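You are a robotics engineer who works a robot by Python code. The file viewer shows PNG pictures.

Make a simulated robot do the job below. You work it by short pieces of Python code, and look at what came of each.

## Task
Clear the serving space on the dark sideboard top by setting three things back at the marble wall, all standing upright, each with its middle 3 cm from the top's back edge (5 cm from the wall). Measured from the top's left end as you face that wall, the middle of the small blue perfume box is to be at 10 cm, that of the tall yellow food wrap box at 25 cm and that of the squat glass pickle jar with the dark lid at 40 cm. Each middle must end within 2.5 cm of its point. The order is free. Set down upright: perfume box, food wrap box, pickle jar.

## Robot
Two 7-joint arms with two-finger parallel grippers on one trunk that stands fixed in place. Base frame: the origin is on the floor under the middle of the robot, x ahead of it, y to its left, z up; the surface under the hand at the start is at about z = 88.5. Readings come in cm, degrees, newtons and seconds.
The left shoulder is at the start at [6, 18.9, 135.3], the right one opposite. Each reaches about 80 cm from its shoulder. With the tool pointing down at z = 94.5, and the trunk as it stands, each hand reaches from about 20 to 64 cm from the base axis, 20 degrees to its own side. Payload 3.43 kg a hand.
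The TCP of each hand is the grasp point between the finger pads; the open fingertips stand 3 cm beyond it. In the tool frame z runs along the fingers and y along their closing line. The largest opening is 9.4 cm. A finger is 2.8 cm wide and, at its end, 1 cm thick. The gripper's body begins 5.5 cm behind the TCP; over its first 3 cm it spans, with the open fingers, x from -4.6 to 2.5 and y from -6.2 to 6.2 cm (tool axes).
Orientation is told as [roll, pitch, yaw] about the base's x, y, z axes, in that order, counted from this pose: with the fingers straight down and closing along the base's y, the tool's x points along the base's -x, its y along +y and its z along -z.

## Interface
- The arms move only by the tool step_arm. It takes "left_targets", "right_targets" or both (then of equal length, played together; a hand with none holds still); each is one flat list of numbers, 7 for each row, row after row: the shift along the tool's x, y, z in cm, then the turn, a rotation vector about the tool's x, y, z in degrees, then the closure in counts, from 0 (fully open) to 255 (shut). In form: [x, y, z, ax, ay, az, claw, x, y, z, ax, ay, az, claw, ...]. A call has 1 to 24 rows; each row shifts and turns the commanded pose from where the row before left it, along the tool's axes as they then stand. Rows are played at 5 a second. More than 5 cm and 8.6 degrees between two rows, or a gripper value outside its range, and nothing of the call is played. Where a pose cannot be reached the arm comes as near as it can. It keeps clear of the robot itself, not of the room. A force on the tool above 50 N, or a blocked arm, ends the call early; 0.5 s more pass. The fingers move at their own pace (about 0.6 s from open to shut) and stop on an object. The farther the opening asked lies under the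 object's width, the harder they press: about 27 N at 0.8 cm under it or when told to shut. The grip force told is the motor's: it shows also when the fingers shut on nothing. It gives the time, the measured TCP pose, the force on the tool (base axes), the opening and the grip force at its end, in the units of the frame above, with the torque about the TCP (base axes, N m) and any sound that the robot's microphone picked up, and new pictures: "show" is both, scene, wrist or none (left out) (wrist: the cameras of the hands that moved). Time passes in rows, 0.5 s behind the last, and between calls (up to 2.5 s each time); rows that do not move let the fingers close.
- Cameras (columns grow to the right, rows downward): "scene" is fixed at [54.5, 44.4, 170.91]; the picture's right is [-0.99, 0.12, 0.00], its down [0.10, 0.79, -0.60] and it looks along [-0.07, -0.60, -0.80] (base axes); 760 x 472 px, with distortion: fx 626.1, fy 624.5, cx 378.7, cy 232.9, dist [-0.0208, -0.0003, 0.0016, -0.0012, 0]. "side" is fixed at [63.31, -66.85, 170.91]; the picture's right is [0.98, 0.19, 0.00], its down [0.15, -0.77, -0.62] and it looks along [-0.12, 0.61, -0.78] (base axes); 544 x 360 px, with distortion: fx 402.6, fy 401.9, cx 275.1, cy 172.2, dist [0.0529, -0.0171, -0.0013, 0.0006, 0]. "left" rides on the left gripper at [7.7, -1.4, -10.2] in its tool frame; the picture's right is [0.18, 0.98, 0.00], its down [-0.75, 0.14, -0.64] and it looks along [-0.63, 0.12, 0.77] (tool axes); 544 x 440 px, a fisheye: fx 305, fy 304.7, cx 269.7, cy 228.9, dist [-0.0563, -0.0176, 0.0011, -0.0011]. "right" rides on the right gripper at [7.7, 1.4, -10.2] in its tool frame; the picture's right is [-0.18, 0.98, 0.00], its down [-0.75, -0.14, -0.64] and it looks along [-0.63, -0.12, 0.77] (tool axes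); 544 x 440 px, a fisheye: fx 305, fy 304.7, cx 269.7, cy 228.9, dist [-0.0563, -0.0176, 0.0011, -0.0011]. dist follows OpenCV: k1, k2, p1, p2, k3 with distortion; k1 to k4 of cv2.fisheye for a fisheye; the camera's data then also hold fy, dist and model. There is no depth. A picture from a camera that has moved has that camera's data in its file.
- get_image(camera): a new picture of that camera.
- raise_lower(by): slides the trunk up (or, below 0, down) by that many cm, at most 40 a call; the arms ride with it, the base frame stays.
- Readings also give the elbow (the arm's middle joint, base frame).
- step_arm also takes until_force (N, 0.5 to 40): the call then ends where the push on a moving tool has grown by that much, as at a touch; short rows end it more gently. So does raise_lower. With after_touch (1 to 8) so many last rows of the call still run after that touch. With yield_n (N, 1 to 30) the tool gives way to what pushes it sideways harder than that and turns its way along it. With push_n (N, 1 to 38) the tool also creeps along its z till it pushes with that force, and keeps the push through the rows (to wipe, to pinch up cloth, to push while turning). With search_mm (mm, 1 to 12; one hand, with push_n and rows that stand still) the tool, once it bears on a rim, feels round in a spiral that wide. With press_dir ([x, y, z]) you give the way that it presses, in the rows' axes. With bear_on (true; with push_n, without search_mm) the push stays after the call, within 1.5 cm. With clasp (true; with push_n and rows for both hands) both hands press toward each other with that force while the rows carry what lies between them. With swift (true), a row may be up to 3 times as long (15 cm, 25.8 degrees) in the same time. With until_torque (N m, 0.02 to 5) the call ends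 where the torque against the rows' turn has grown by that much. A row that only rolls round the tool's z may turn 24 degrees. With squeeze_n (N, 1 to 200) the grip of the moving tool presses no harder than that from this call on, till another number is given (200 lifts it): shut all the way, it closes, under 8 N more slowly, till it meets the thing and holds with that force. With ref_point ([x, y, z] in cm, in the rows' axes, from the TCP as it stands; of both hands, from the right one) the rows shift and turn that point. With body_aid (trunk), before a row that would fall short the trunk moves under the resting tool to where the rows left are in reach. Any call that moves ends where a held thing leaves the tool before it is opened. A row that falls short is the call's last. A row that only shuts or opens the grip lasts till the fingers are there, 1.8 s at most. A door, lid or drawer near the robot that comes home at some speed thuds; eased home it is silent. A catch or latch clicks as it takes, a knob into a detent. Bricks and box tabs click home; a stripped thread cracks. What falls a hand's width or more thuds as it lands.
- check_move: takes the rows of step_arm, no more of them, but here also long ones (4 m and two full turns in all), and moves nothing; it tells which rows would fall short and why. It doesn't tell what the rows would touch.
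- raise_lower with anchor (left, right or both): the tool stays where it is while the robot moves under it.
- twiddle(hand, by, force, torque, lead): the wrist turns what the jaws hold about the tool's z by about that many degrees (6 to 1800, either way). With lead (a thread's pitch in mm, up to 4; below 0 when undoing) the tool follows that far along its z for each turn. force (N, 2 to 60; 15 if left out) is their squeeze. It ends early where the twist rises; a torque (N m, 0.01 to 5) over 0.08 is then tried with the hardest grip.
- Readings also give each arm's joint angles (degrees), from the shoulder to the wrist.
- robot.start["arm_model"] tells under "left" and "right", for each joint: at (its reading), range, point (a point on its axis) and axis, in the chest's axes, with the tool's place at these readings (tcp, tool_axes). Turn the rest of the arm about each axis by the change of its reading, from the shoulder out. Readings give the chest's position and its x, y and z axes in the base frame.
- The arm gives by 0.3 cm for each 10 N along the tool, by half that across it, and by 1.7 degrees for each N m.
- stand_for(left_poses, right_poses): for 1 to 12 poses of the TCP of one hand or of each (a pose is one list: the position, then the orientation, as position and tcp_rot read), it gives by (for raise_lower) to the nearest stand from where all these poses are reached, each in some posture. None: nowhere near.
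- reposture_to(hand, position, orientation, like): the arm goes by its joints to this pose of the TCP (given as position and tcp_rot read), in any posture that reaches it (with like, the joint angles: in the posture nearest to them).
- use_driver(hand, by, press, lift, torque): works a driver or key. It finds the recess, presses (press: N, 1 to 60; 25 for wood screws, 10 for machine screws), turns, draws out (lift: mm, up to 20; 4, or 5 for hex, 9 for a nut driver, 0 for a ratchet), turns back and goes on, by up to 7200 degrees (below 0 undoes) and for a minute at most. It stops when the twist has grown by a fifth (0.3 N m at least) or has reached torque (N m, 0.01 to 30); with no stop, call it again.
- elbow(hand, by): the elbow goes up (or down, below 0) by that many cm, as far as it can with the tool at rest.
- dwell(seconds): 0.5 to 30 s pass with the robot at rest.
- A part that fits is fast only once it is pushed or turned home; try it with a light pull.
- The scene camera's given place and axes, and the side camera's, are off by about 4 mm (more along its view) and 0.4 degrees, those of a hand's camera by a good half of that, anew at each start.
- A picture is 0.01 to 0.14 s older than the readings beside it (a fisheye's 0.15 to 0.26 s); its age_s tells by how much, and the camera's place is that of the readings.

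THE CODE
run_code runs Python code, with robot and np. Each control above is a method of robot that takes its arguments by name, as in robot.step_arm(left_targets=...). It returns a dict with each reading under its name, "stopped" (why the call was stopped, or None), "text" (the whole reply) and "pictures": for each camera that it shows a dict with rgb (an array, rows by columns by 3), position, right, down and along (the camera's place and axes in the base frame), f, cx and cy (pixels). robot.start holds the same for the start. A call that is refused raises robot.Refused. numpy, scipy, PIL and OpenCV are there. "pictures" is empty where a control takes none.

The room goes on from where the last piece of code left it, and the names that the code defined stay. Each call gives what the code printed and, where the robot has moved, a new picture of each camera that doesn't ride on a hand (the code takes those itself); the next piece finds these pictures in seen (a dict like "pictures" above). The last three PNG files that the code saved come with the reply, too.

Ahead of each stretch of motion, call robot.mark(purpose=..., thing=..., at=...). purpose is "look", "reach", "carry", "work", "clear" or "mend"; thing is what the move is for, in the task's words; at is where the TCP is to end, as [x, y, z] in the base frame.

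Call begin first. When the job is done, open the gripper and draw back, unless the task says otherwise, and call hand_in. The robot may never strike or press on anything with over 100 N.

Request:
begin()

```text
The code runs in /workdir/runs/start0.
t: 0.0
left_position: [38.7, 14.48, 116.98]
left_tcp_rot: [0.0, 0.2, 0.0]
left_wrist_force: [-0.3, 0.9, 0.5]
left_moment: [-0.01, -0.01, -0.03]
left_grip_width: 9.38
left_grasp_force: 0.1
left_joint angles: [-7.6, 17.7, 22.6, 113.2, 0.0, 26.5, 7.6]
left_elbow: [23.42, 16.78, 160.3]
right_position: [33.49, -24.3, 117.98]
right_tcp_rot: [0.0, 0.0, 0.0]
right_wrist_force: [0.4, -0.2, 0.4]
right_moment: [0.0, 0.0, 0.02]
right_grip_width: 9.39
right_grasp_force: 0.2
right_joint angles: [11.0, 5.5, 30.5, 119.9, 0.0, 24.0, -11.0]
right_elbow: [19.32, -21.54, 162.03]
trunk travel left (down, up): [-92.5, 6.5]
chest position: [0.21, -0.11, 135.24]
chest axes: [[1.0, -0.0002, -0.0013], [0.0002, 1.0, 0.0003], [0.0013, -0.0003, 1.0]]
at 0 s; pictures: scene, side
```

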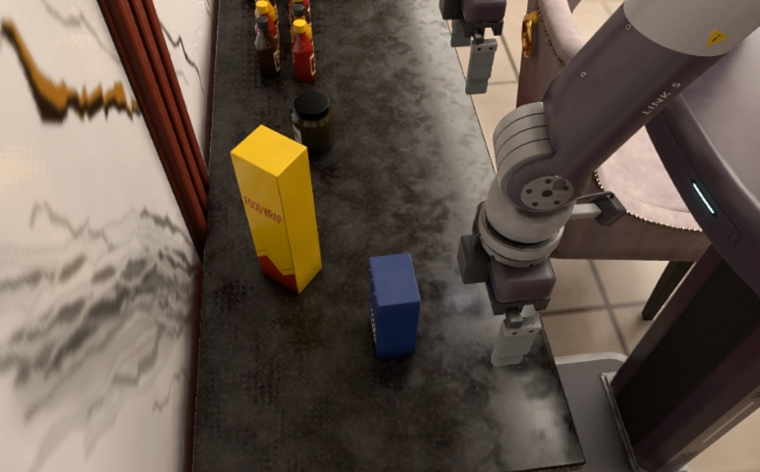

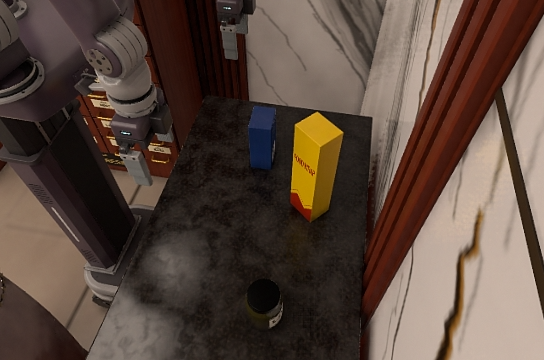

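```python
from PIL import Image
import cv2, json
S=robot.start
print(S.keys())
for k,v in S['pictures'].items():
    print(k,{a:b for a,b in v.items() if a!='rgb'})
print(S['arm_model'])
P={}
for c in ['scene','side','left','right']:
    r=robot.get_image(camera=c)
    P[c]=r['pictures'][c]
    print(c,{a:b for a,b in P[c].items() if a!='rgb'})
def save(p,name,s=2):
    im=Image.fromarray(p['rgb']); im.resize((im.width*s,im.height*s),Image.LANCZOS).save(name)
save(P['scene'],'scene.png');save(P['side'],'side.png',3)
Image.fromarray(np.hstack([P['left']['rgb'],P['right']['rgb']])).resize((544*3,660),Image.LANCZOS).save('wr.png')
```

```text
dict_keys(['stopped', 'text', 't', 'left_position', 'left_tcp_rot', 'left_wrist_force', 'left_moment', 'left_grip_width', 'left_grasp_force', 'left_joint angles', 'left_elbow', 'right_position', 'right_tcp_rot', 'right_wrist_force', 'right_moment', 'right_grip_width', 'right_grasp_force', 'right_joint angles', 'right_elbow', 'trunk travel left (down, up)', 'chest position', 'chest axes', 'pictures', 'arm_model'])
scene {'position': array([ 54.5 ,  44.4 , 170.91]), 'right': array([-0.9924,  0.1231,  0.    ]), 'down': array([ 0.0981,  0.7912, -0.6037]), 'along': array([-0.0743, -0.5991, -0.7972]), 'f': 626.1, 'cx': 378.7, 'cy': 232.9, 'fy': 624.5, 'dist': array([-0.0208, -0.0003,  0.0016, -0.0012,  0.    ]), 'model': 'radial', 'age_s': 0.077}
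right {'position': array([ 25.93, -22.67, 128.19]), 'right': array([1.838e-01, 9.830e-01, 7.000e-04]), 'down': array([ 0.7545, -0.1415,  0.6408]), 'along': array([ 0.63  , -0.1173, -0.7677]), 'f': 305.0, 'cx': 269.7, 'cy': 228.9, 'fy': 304.7, 'dist': array([-0.0563, -0.0176,  0.0011, -0.0011]), 'model': 'fisheye', 'age_s': 0.187}
left {'position': array([ 31.08,  13.09, 127.12]), 'right': array([-1.817e-01,  9.834e-01, -1.000e-04]), 'down': array([0.7548, 0.1395, 0.641 ]), 'along': array([ 0.6303,  0.1164, -0.7675]), 'f': 305.0, 'cx': 269.7, 'cy': 228.9, 'fy': 304.7, 'dist': array([-0.0563, -0.0176,  0.0011, -0.0011]), 'model': 'fisheye', 'age_s': 0.183}
side {'position': array([ 63.31, -66.85, 170.91]), 'right': array([0.9823, 0.1872, 0.    ]), 'down': array([ 0.1466, -0.7691, -0.6221]), 'along': array([-0.1165,  0.6111, -0.783 ]), 'f': 402.6, 'cx': 275.1, 'cy': 172.2, 'fy': 401.9, 'dist': array([ 0.0529, -0.0171, -0.0013,  0.0006,  0.    ]), 'model': 'radial', 'age_s': 0.101}
{'left': {'at': [-7.63, 17.73, 22.57, 113.23, -0.01, 26.45, 7.62], 'range': [[-129.0, 129.0], [-18.0, 155.0], [-26.0, 95.0], [2.0, 147.0], [-164.0, 164.0], [-115.0, 55.0], [-172.0, 172.0]], 'point': [[5.84, 18.92, -9.96], [5.83, 18.92, 0.04], [10.6, 18.28, 15.17], [23.39, 16.57, 25.05], [30.3, 15.65, 18.86], [38.45, 14.55, 2.4], [38.46, 14.55, -4.6]], 'axis': [[-0.0013, 0.0003, 1.0], [0.1327, 0.9912, -0.0001], [0.1327, 0.9912, -0.0001], [0.1327, 0.9912, -0.0001], [-0.4428, 0.0594, 0.8946], [0.1329, 0.9911, -0.0001], [-0.0015, 0.0003, 1.0]], 'slides': [False, False, False, False, False, False, False], 'tcp': [38.48, 14.55, -18.1], 'tool_axes': [[-1.0, 0.0002, -0.0015], [0.0002, 1.0, -0.0003], [0.0015, -0.0003, -1.0]]}, 'right': {'at': [11.04, 5.55, 30.54, 119.86, -0.02, 24.04, -11.0], 'range': [[-129.0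, 129.0], [-18.0, 155.0], [-26.0, 95.0], [2.0, 147.0], [-164.0, 164.0], [-115.0, 55.0], [-172.0, 172.0]], 'point': [[5.84, -18.85, -9.95], [5.83, -18.84, 0.05], [7.32, -19.13, 15.86], [19.23, -21.46, 26.66], [25.81, -22.74, 20.18], [33.19, -24.18, 3.39], [33.2, -24.19, -3.61]], 'axis': [[0.0013, -0.0003, -1.0], [0.1915, 0.9815, 0.0], [0.1915, 0.9815, 0.0], [0.1915, 0.9815, 0.0], [0.4011, -0.0783, -0.9127], [0.1912, 0.9816, -0.0002], [0.0013, -0.0005, -1.0]], 'slides': [False, False, False, False, False, False, False], 'tcp': [33.22, -24.19, -17.11], 'tool_axes': [[-1.0, 0.0004, -0.0013], [0.0004, 1.0, -0.0005], [0.0013, -0.0005, -1.0]]}}
scene {'position': array([ 54.5 ,  44.4 , 170.91]), 'right': array([-0.9924,  0.1231,  0.    ]), 'down': array([ 0.0981,  0.7912, -0.6037]), 'along': array([-0.0743, -0.5991, -0.7972]), 'f': 626.1, 'cx': 378.7, 'cy': 232.9, 'fy': 624.5, 'dist': array([-0.0208, -0.0003,  0.0016, -0.0012,  0.    ]), 'model': 'radial', 'age_s': 0.077}
side {'position': array([ 63.31, -66.85, 170.91]), 'right': array([0.9823, 0.1872, 0.    ]), 'down': array([ 0.1466, -0.7691, -0.6221]), 'along': array([-0.1165,  0.6111, -0.783 ]), 'f': 402.6, 'cx': 275.1, 'cy': 172.2, 'fy': 401.9, 'dist': array([ 0.0529, -0.0171, -0.0013,  0.0006,  0.    ]), 'model': 'radial', 'age_s': 0.101}
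left {'position': array([ 31.08,  13.09, 127.12]), 'right': array([-1.817e-01,  9.834e-01, -1.000e-04]), 'down': array([0.7548, 0.1395, 0.641 ]), 'along': array([ 0.6303,  0.1164, -0.7675]), 'f': 305.0, 'cx': 269.7, 'cy': 228.9, 'fy': 304.7, 'dist': array([-0.0563, -0.0176,  0.0011, -0.0011]), 'model': 'fisheye', 'age_s': 0.183}
right {'position': array([ 25.93, -22.67, 128.19]), 'right': array([1.838e-01, 9.830e-01, 7.000e-04]), 'down': array([ 0.7545, -0.1415,  0.6408]), 'along': array([ 0.63  , -0.1173, -0.7677]), 'f': 305.0, 'cx': 269.7, 'cy': 228.9, 'fy': 304.7, 'dist': array([-0.0563, -0.0176,  0.0011, -0.0011]), 'model': 'fisheye', 'age_s': 0.187}
at 0 s; pictures: scene.png, side.png, wr.png
```

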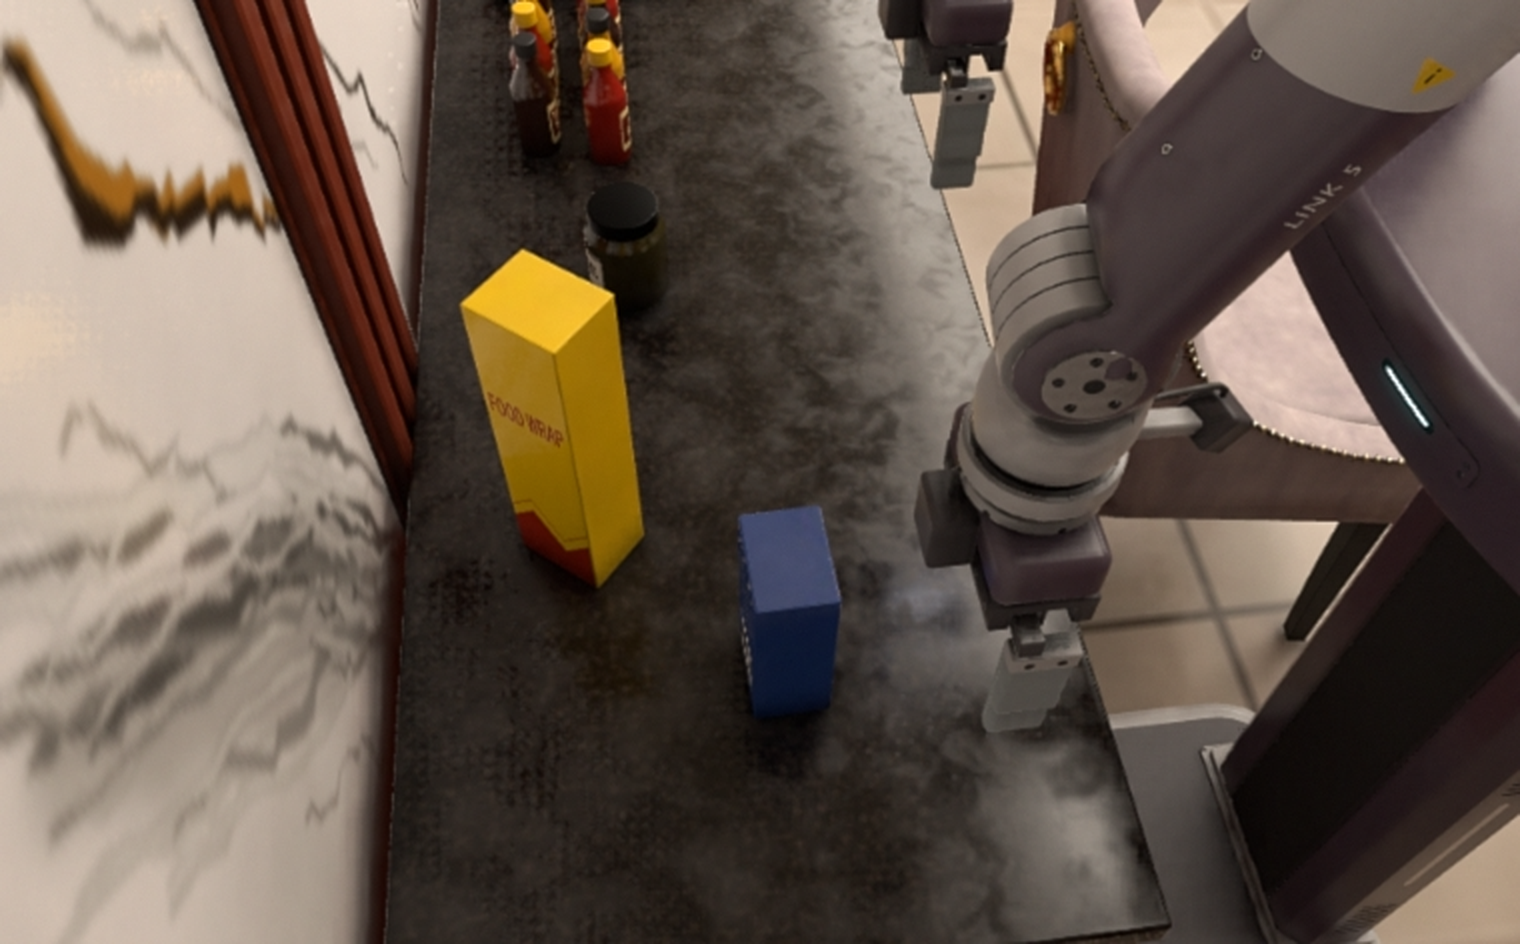

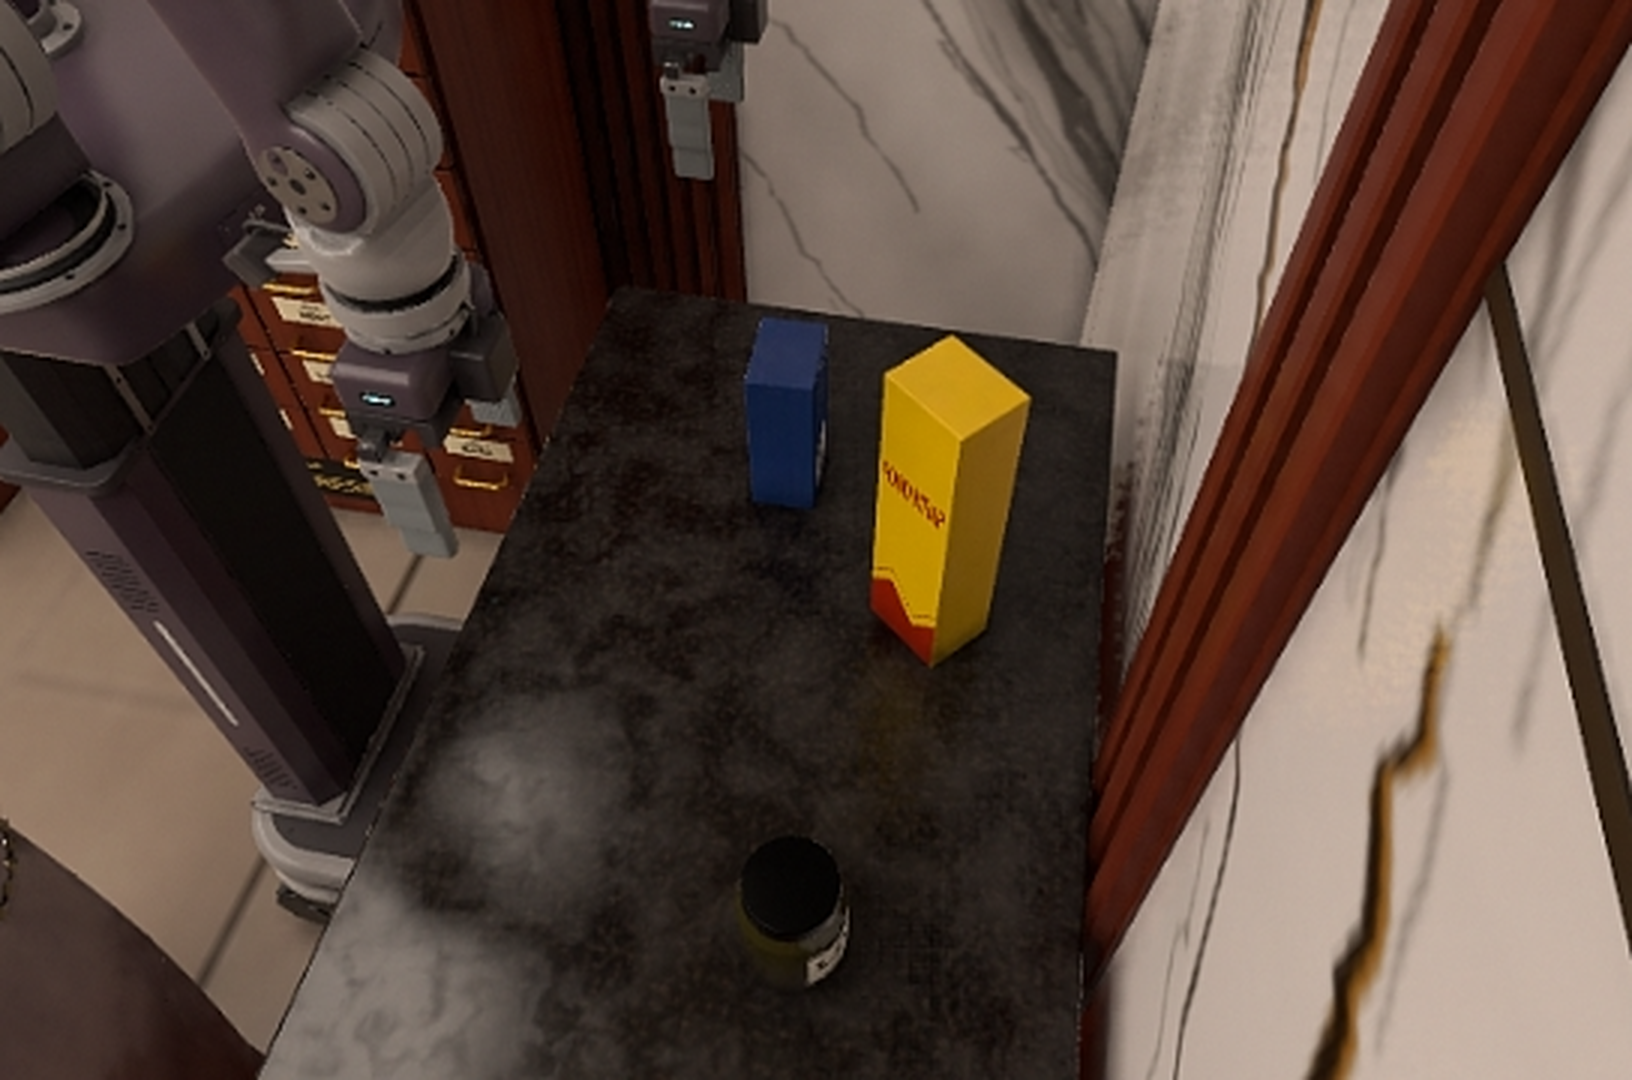

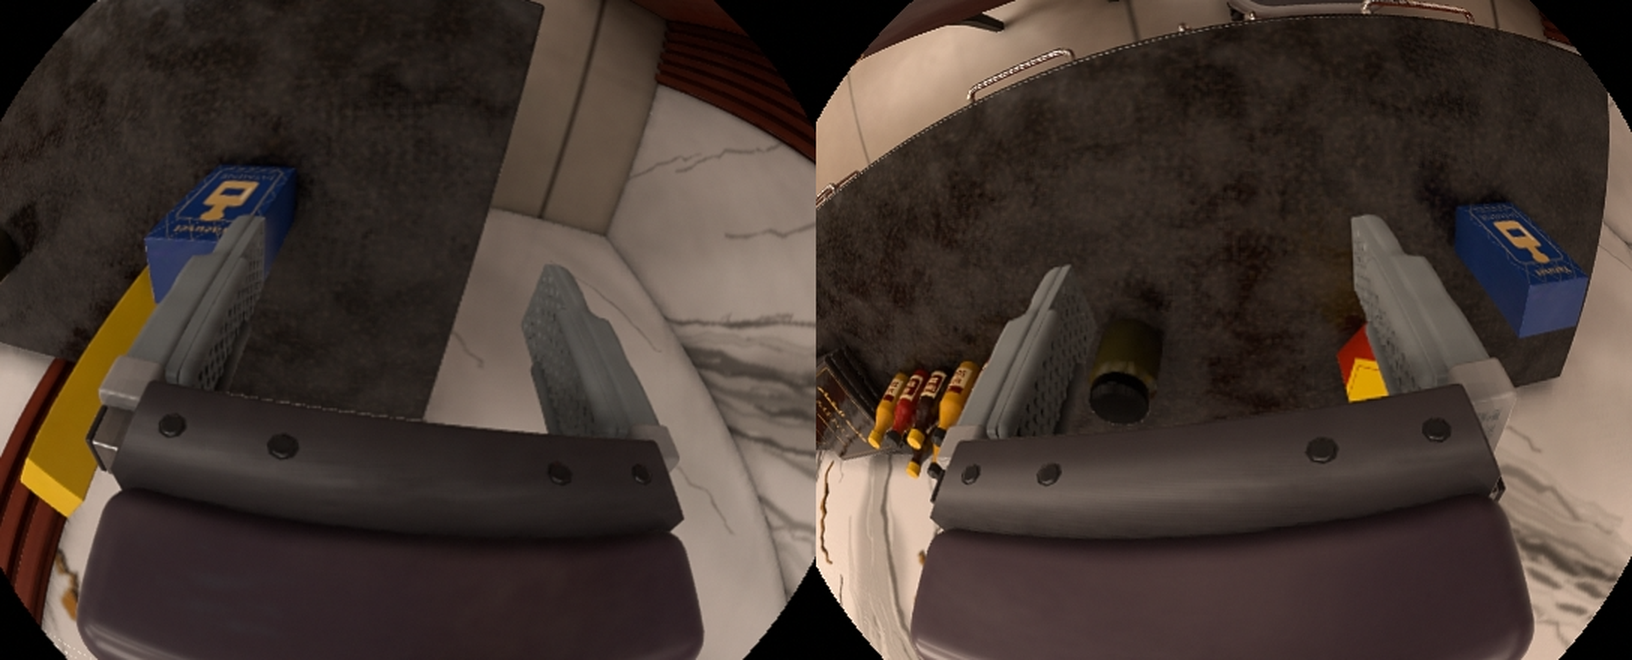

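```python
def K(p): return np.array([[p['f'],0,p['cx']],[0,p['fy'],p['cy']],[0,0,1.]])
def Rm(p): return np.array([p['right'],p['down'],p['along']])
def ray(p,u,v):
    pt=np.array([[[u,v]]],float)
    if p['model']=='fisheye': n=cv2.fisheye.undistortPoints(pt,K(p),np.array(p['dist']))[0,0]
    else: n=cv2.undistortPoints(pt,K(p),np.array(p['dist']))[0,0]
    d=Rm(p).T@np.array([n[0],n[1],1.]); return d/np.linalg.norm(d)
def onz(p,u,v,z=88.5):
    d=ray(p,u,v); o=np.array(p['position']); return o+d*(z-o[2])/d[2]
def proj(p,X):
    X=np.atleast_2d(np.array(X,float)); c=(X-p['position'])@Rm(p).T
    if p['model']=='fisheye':
        r=np.hypot(c[:,0],c[:,1]); th=np.arctan2(r,c[:,2]); k=p['dist']
        td=th*(1+k[0]*th**2+k[1]*th**4+k[2]*th**6+k[3]*th**8)
        return np.c_[p['f']*td*c[:,0]/r+p['cx'],p['fy']*td*c[:,1]/r+p['cy']]
    return cv2.projectPoints(c.reshape(-1,1,3),np.zeros(3),np.zeros(3),K(p),np.array(p['dist']))[0][:,0]
def tri(obs):
    A=np.zeros((3,3));b=np.zeros(3)
    for p,u,v in obs:
        d=ray(p,u,v);M=np.eye(3)-np.outer(d,d);A+=M;b+=M@p['position']
    X=np.linalg.solve(A,b)
    return X,[np.round(proj(p,X)[0]-[u,v],1) for p,u,v in obs]
from PIL import ImageDraw
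def crop(p,x0,y0,x1,y1,s,gam=0.6,pts=None,grid=10,lines=None):
    a=(255*(p['rgb']/255.)**gam).astype(np.uint8)
    im=Image.fromarray(a).crop((x0,y0,x1,y1)).resize(((x1-x0)*s,(y1-y0)*s),Image.BICUBIC)
    d=ImageDraw.Draw(im)
    f=lambda u,v:((u-x0+.5)*s,(v-y0+.5)*s)
    if grid:
        for u in range((x0//grid+1)*grid,x1,grid):
            X=f(u,0)[0]; d.line([X,0,X,6],fill=(0,255,0)); d.text((X-8,8),str(u),fill=(0,255,0))
        for v in range((y0//grid+1)*grid,y1,grid):
            Y=f(0,v)[1]; d.line([0,Y,6,Y],fill=(0,255,0)); d.text((8,Y-5),str(v),fill=(0,255,0))
    if pts is not None:
        for u,v in pts:
            X,Y=f(u,v); d.ellipse([X-2,Y-2,X+2,Y+2],outline=(0,255,255))
    if lines is not None:
        for L in lines:
            d.line([f(*q) for q in L],fill=(0,255,255))
    return im
sc,sd=P['scene'],P['side']
np.set_printoptions(precision=2,suppress=True)
# top corners/edges
print('front-left',tri([(sc,584,463),(sd,616/3,288/3)]), onz(sc,584,463),onz(sd,616/3,288/3))
print('back-left',onz(sd,1116/3,352/3))
for uv in [(386,935),(395,700),(407,520),(420,300),(437,10)]: print('back sc',onz(sc,uv[0]/2,uv[1]/2))
for uv in [(1112,500),(1100,700),(1085,950),(1080,1070)]: print('back sd',onz(sd,uv[0]/3,uv[1]/3))
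for uv in [(1085,640),(990,350),(905,100)]: print('front sc',onz(sc,uv[0]/2,uv[1]/2))
for n,a,b in [('y1',(522,251),(961,441)),('y2',(462,304),(1030,399)),('y3',(555,353),(952,336)),('y4',(614,295),(884,374)),
 ('b1',(739,516),(815,390)),('b2',(821,506),(748,386)),('b3',(839,602),(763,320)),('b4',(756,613),(828,324)),('lid',(622,206),(791,882))]:
    print(n,tri([(sc,a[0]/2-.25,a[1]/2-.25),(sd,b[0]/3-.33,b[1]/3-.33)]))
crop(sc,220,80,440,370,5).save('a.png')
crop(sd,190,85,390,345,5).save('b.png')
```

```text
front-left (array([24.68, 22.85, 88.38]), [array([ 2. , -0.6]), array([0.8, 0.3])]) [25.   22.93 88.5 ] [24.45 22.8  88.5 ]
back-left [74.98 22.86 88.5 ]
back sc [75.22 17.22 88.5 ]
back sc [75.46  0.37 88.5 ]
back sc [ 75.3  -15.59  88.5 ]
back sc [ 75.24 -40.4   88.5 ]
back sc [ 75.2  -87.46  88.5 ]
back sd [75.43  4.   88.5 ]
back sd [ 75.36 -16.42  88.5 ]
back sd [ 75.22 -35.97  88.5 ]
back sd [ 75.28 -43.59  88.5 ]
front sc [24.5   1.74 88.5 ]
front sc [ 24.69 -27.85  88.5 ]
front sc [ 25.16 -64.27  88.5 ]
y1 (array([ 62.12, -16.2 , 115.59]), [array([ 0.2, -0.1]), array([0.2, 0. ])])
y2 (array([ 65.9 , -11.87, 115.62]), [array([-0.3, -0. ]), array([-0.2,  0. ])])
y3 (array([ 60.33,  -7.04, 115.63]), [array([-0.4,  0. ]), array([-0.3,  0. ])])
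y4 (array([ 56.53, -11.42, 115.68]), [array([ 0., -0.]), array([0., 0.])])
b1 (array([ 50.03,  -2.17, 103.74]), [array([-0.5,  0.1]), array([-0.3, -0. ])])
b2 (array([ 44.65,  -2.46, 103.48]), [array([-1.2,  0.3]), array([-0.7, -0.1])])
b3 (array([ 44.44,   4.97, 103.6 ]), [array([ 0.6, -0.2]), array([0.3, 0.1])])
b4 (array([ 49.73,   5.27, 103.83]), [array([ 0.2, -0.1]), array([0.1, 0. ])])
lid (array([ 55.86, -39.08,  98.87]), [array([ 0.2, -0.1]), array([0.2, 0. ])])
at 0 s; pictures: a.png, b.png
```

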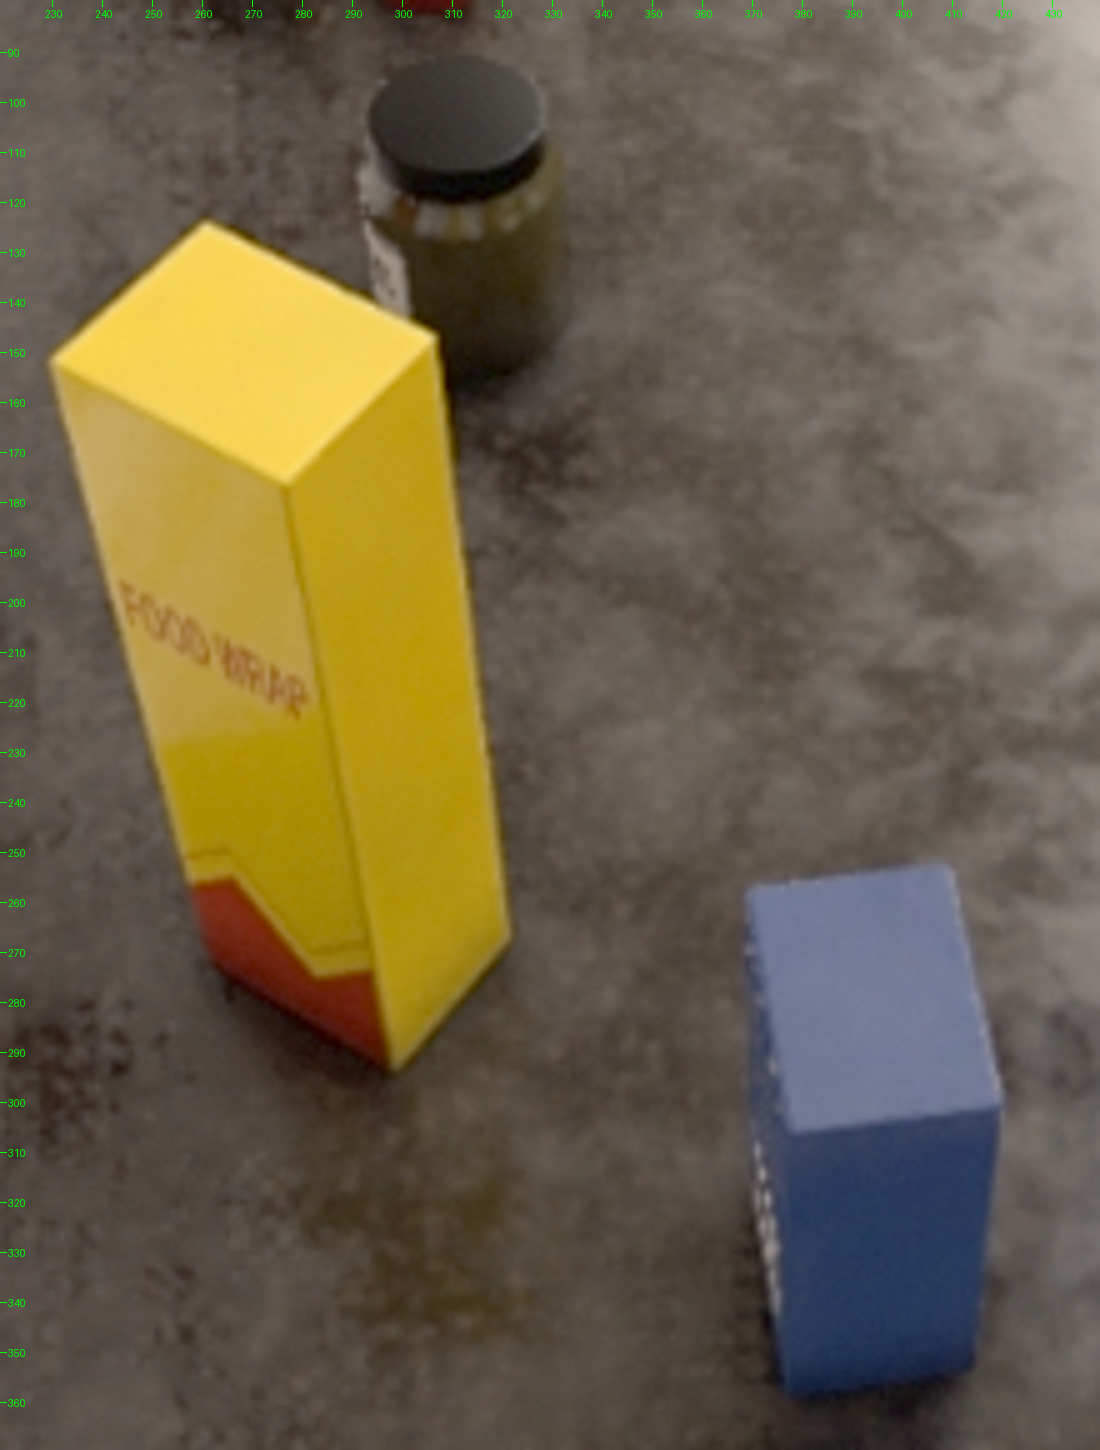

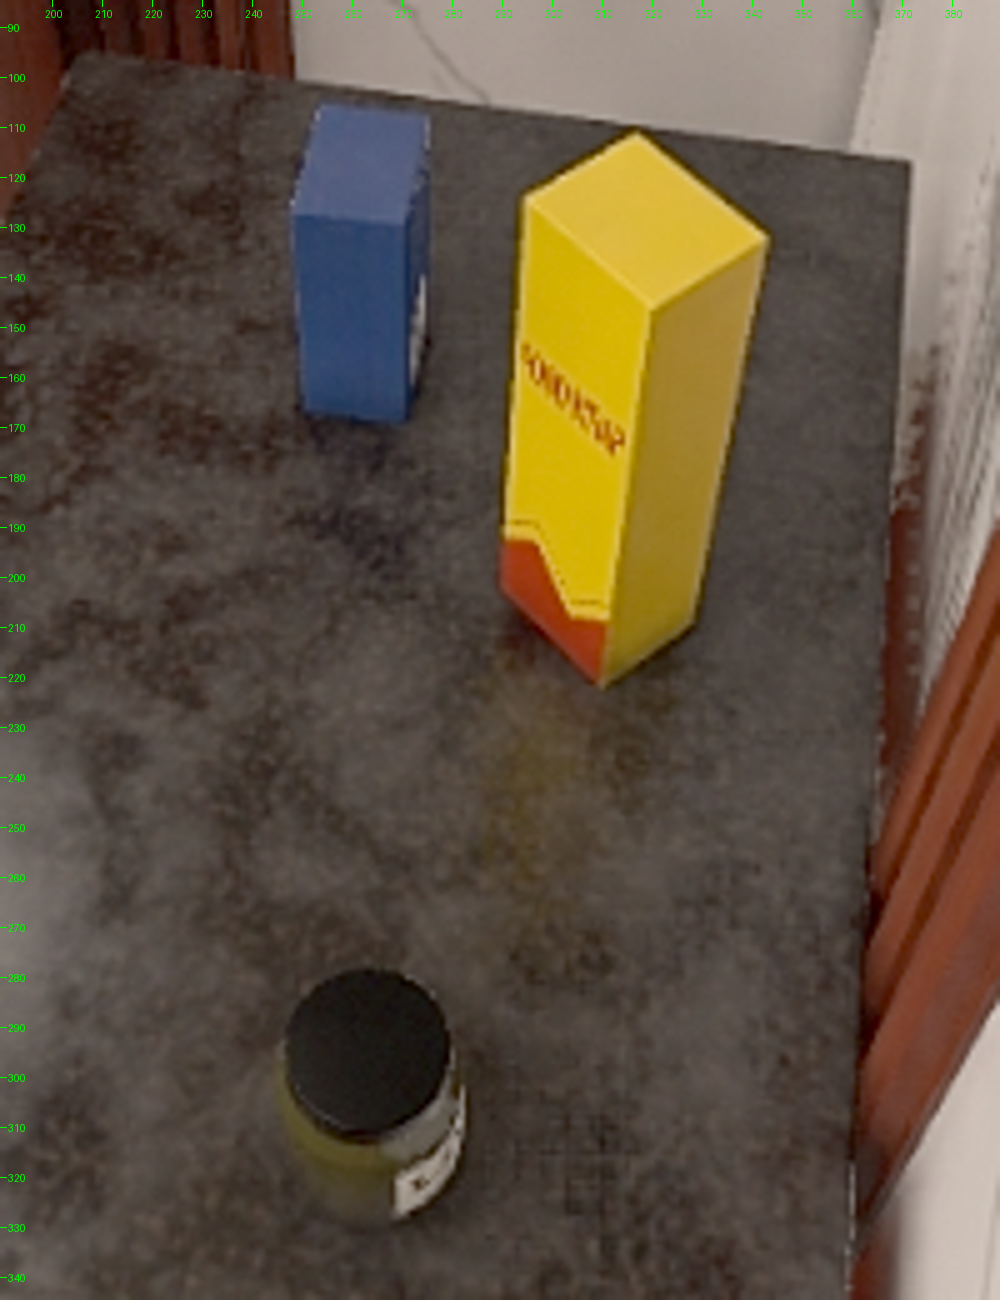

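```python
crop(sc,90,0,250,300,5).save('a.png')
crop(sd,345,120,505,360,5).save('b.png')
crop(P['right'],150,190,270,300,8).save('c.png')
```

```text
at 0 s; pictures: a.png, b.png, c.png
```

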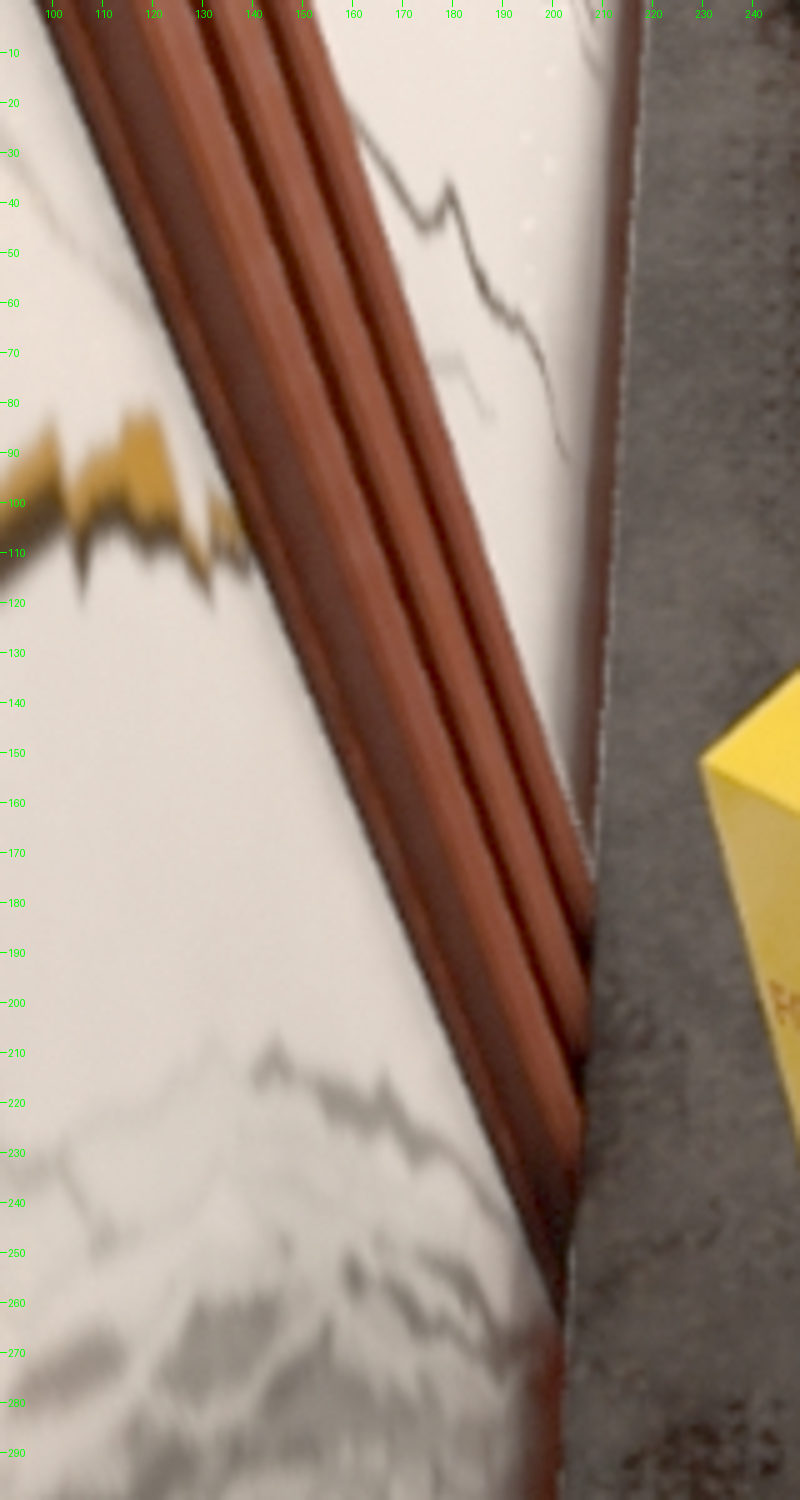

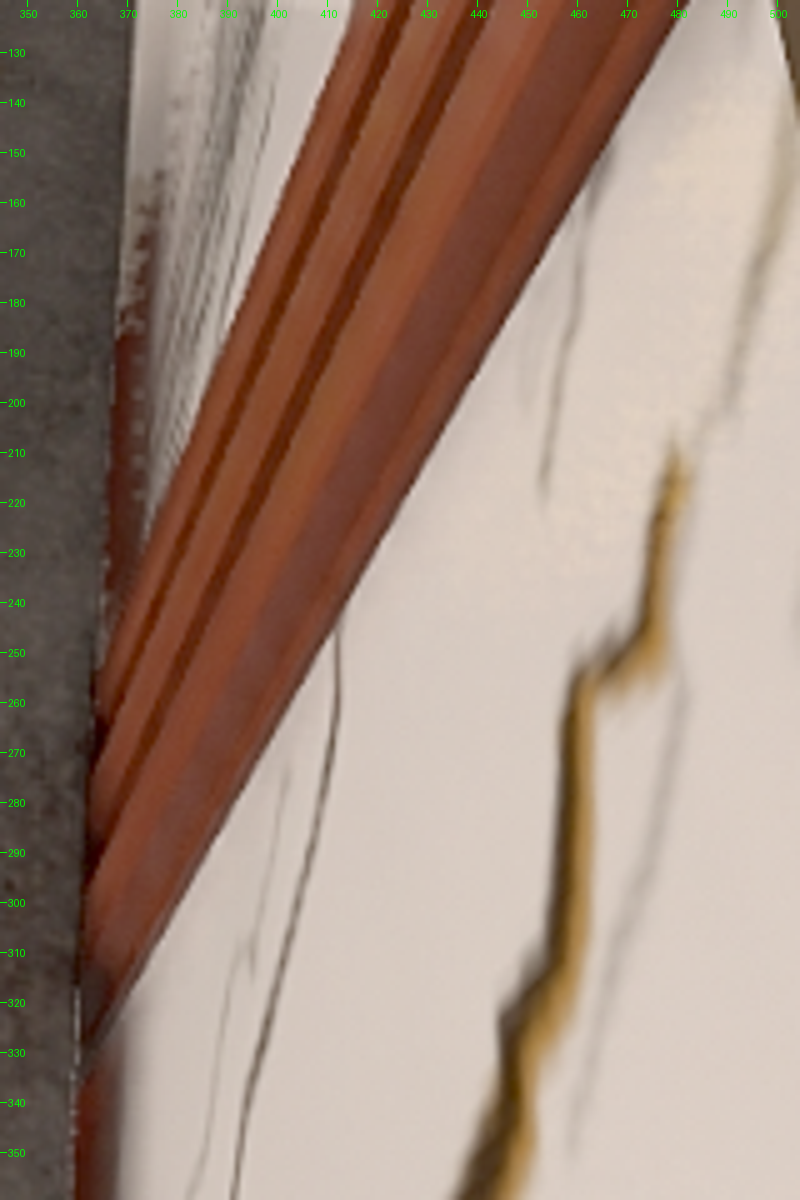

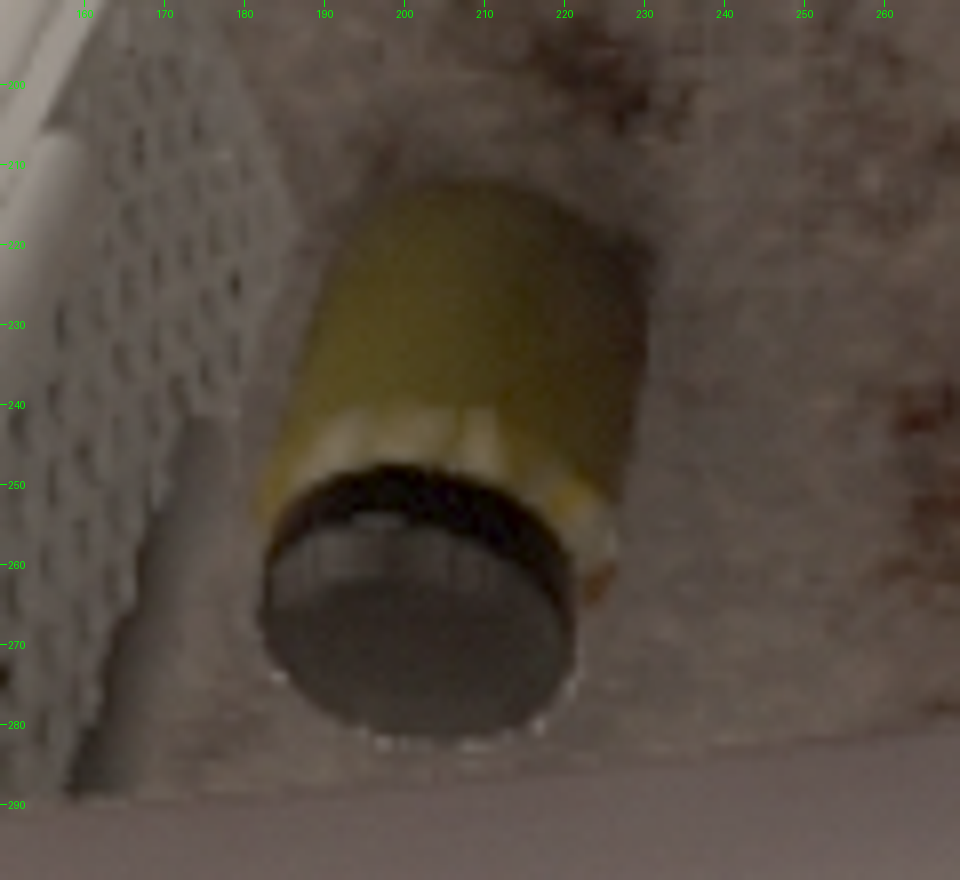

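```python
def bearing(p,uvs):
    ds=[ray(p,*q)[:2] for q in uvs]; ds=[d/np.linalg.norm(d) for d in ds]
    return np.array(p['position'][:2]),np.mean(ds,0),[np.degrees(np.arctan2(d[1],d[0])).round(2) for d in ds]
def atx(b,x): return (b[0]+b[1]*(x-b[0][0])/b[1][0])
def inter(a,b):
    t=np.linalg.solve(np.c_[a[1],-b[1]],b[0]-a[0]); return a[0]+a[1]*t[0]
scL=bearing(sc,[(97,0),(140,110),(201,262)]); scR=bearing(sc,[(153,0),(180,88),(208,177)]); scM=bearing(sc,[(116,0),(160,108),(205,225)])
sdL=bearing(sd,[(415,120),(385,200),(364,253)]); sdR=bearing(sd,[(481,120),(413,243),(362,330)]); sdM=bearing(sd,[(456,120),(409,210),(362,303)])
for n,b in dict(scL=scL,scM=scM,scR=scR,sdL=sdL,sdM=sdM,sdR=sdR).items(): print(n,b[2],[atx(b,x) for x in (74.5,75.3,76,77.3)])
print('left front corner',inter(scM,sdL),'right front corner',inter(scR,sdM))
rc=P['right']
print(tri([(sc,310.5,102),(sd,263,294.5),(rc,202,268.5)]))
def circ(c,r,z): a=np.linspace(0,2*np.pi,40); return np.c_[c[0]+r*np.cos(a),c[1]+r*np.sin(a),np.full(40,z)]
J=np.array([55.9,-39.1])
ims=[]
for p,b in [(sc,(275,80,355,170)),(sd,(225,260,305,350)),(rc,(165,200,245,290))]:
    ims.append(np.array(crop(p,*b,6,lines=[proj(p,circ(J,3.05,98.9)),proj(p,circ(J,3.65,95.8)),proj(p,circ(J,3.65,88.8))])))
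Image.fromarray(np.hstack(ims)).save('a.png')
def box(c,a,b,yaw,z0,z1):
    u=np.array([np.cos(np.radians(yaw)),np.sin(np.radians(yaw))]);v=np.array([-u[1],u[0]])
    q=[np.array(c)+u*a/2*i+v*b/2*j for i,j in [(1,1),(1,-1),(-1,-1),(-1,1),(1,1)]]
    L=[np.array([[*k,z] for k in q]) for z in (z0,z1)]+[np.array([[*k,z0],[*k,z1]]) for k in q[:4]]
    return L
def dens(L,n=8): return np.vstack([np.linspace(L[i],L[i+1],n) for i in range(len(L)-1)])
BB=box((47.2,1.4),5.3,7.45,2.5,88.5,103.7); YB=box((61.22,-11.63),5.8,7.4,49.3,88.5,115.6)
lc=P['left']
a=crop(lc,0,80,240,360,3,lines=[proj(lc,dens(L)) for L in BB+YB],grid=20)
b=crop(rc,304,80,544,360,3,lines=[proj(rc,dens(L)) for L in BB+YB],grid=20)
Image.fromarray(np.hstack([a,b])).save('b.png')
print('side wall floor', onz(lc,540/1.5,220/1.5,0), onz(lc,608/1.5,235/1.5,0), onz(lc,655/1.5,88/1.5,0))
```

```text
scL [np.float64(-70.45), np.float64(-70.4), np.float64(-70.45)] [array([ 74.5 , -11.88]), array([ 75.3 , -14.13]), array([ 76. , -16.1]), array([ 77.3 , -19.75])]
scM [np.float64(-72.03), np.float64(-72.44), np.float64(-72.74)] [array([ 74.5 , -18.65]), array([ 75.3 , -21.17]), array([ 76.  , -23.38]), array([ 77.3 , -27.48])]
scR [np.float64(-75.21), np.float64(-75.12), np.float64(-75.06)] [array([ 74.5 , -30.92]), array([ 75.3 , -33.94]), array([ 76.  , -36.57]), array([ 77.3 , -41.47])]
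sdL [np.float64(75.29), np.float64(75.23), np.float64(75.51)] [array([ 74.5 , -24.07]), array([ 75.3 , -21.01]), array([ 76.  , -18.33]), array([ 77.3 , -13.36])]
sdM [np.float64(69.21), np.float64(69.74), np.float64(70.65)] [array([ 74.5 , -36.33]), array([ 75.3 , -34.15]), array([ 76.  , -32.24]), array([ 77.3 , -28.69])]
sdR [np.float64(65.87), np.float64(65.77), np.float64(66.82)] [array([ 74.5 , -41.54]), array([ 75.3 , -39.73]), array([ 76.  , -38.14]), array([ 77.3, -35.2])]
left front corner [ 75.28 -21.1 ] right front corner [ 75.33 -34.06]
(array([ 55.87, -38.88,  98.68]), [array([0.5, 2.3]), array([ 0.9, -1.4]), array([-3.6,  1.1])])
side wall floor [78.48 64.79  0.  ] [77.28 90.05  0.  ] [22.67 88.55  0.  ]
at 0 s; pictures: a.png, b.png
```

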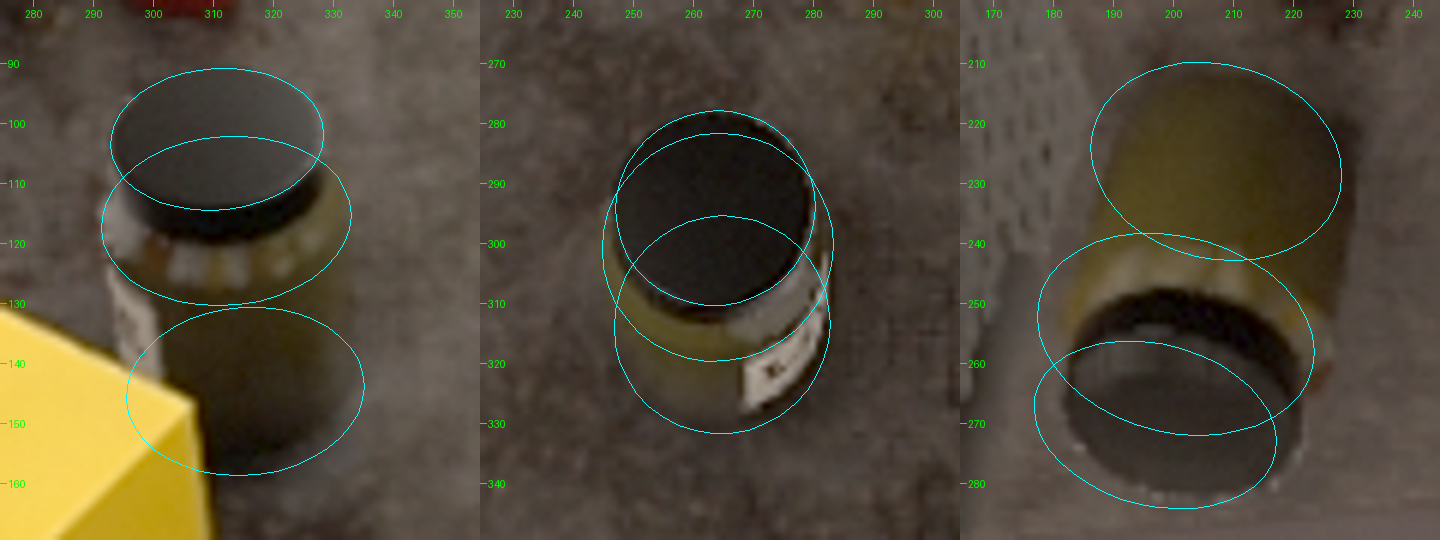

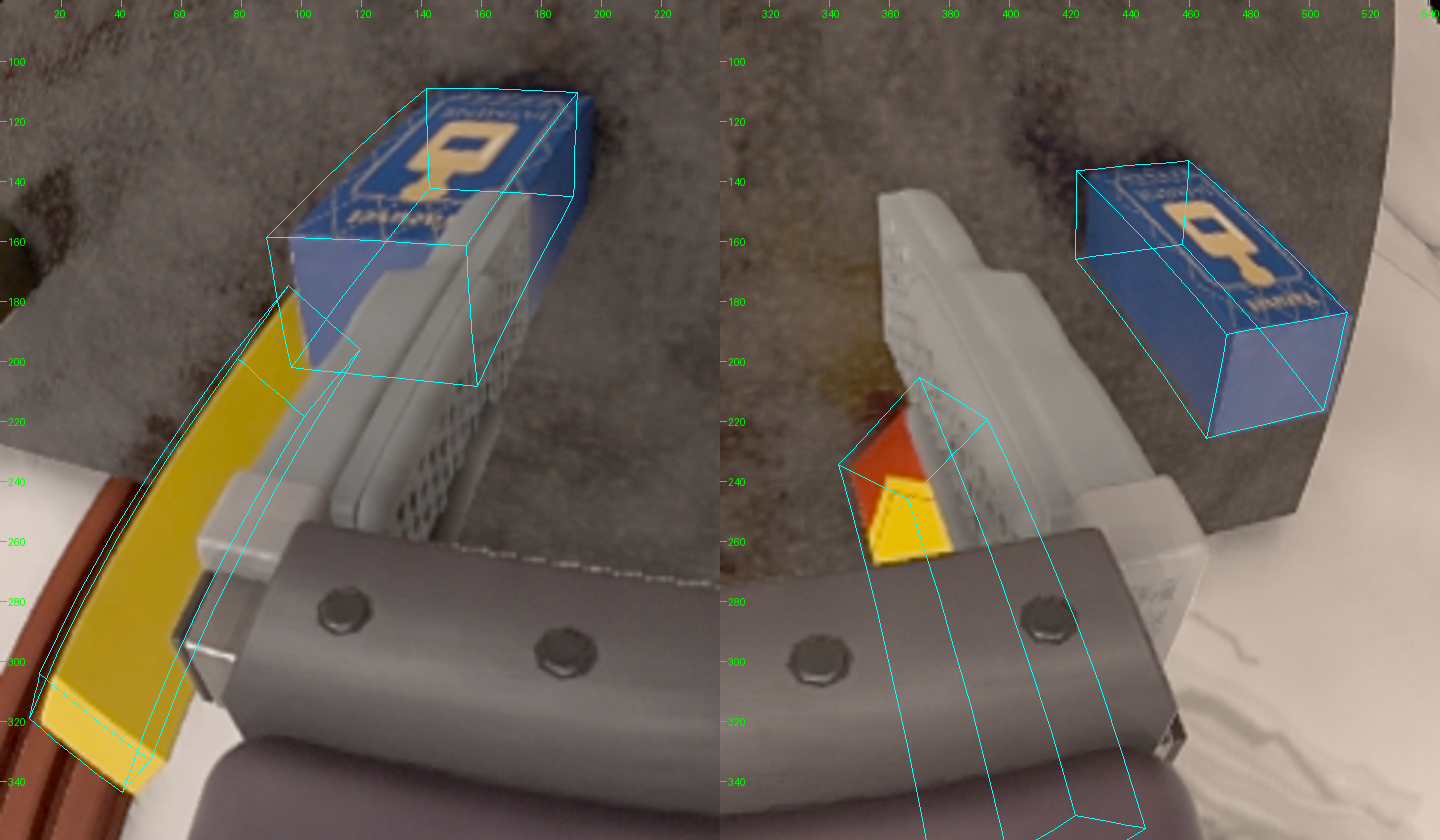

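```python
from scipy.spatial.transform import Rotation as Ro, Slerp
R0=np.diag([-1.,1,-1])
def Rof(rpy): return Ro.from_euler('xyz',rpy,degrees=True).as_matrix()@R0
def rpyof(R): return Ro.from_matrix(R@R0.T).as_euler('xyz',degrees=True)
def fingers(pos,rpy,w):
    R=Rof(rpy);L=[]
    for s in (1,-1):
        q=np.array([[1.4,s*w/2,3],[-1.4,s*w/2,3],[-1.4,s*(w/2+1),3],[1.4,s*(w/2+1),3],[1.4,s*w/2,3]])
        L.append(q@R.T+pos)
    return L
FL=fingers(S['left_position'],S['left_tcp_rot'],9.38);FR=fingers(S['right_position'],S['right_tcp_rot'],9.39)
ims=[]
for p,b,F in [(sc,(475,295,555,375),FL),(sc,(435,25,515,105),FR),(sd,(200,0,280,80),FL),(sd,(100,120,180,200),FR)]:
    ims.append(np.array(crop(p,*b,8,lines=[proj(p,L) for L in F])))
Image.fromarray(np.vstack([np.hstack(ims[:2]),np.hstack(ims[2:])])).save('a.png')
a=crop(lc,80,95,220,235,6); b=crop(rc,400,115,540,255,6)
Image.fromarray(np.hstack([a,b])).save('b.png')
a=crop(lc,90,120,450,300,3,lines=[proj(lc,L) for L in FL],grid=20); b=crop(rc,90,120,450,300,3,lines=[proj(rc,L) for L in FR],grid=20)
Image.fromarray(np.vstack([a,b])).save('c.png')
```

```text
at 0 s; pictures: a.png, b.png, c.png
```

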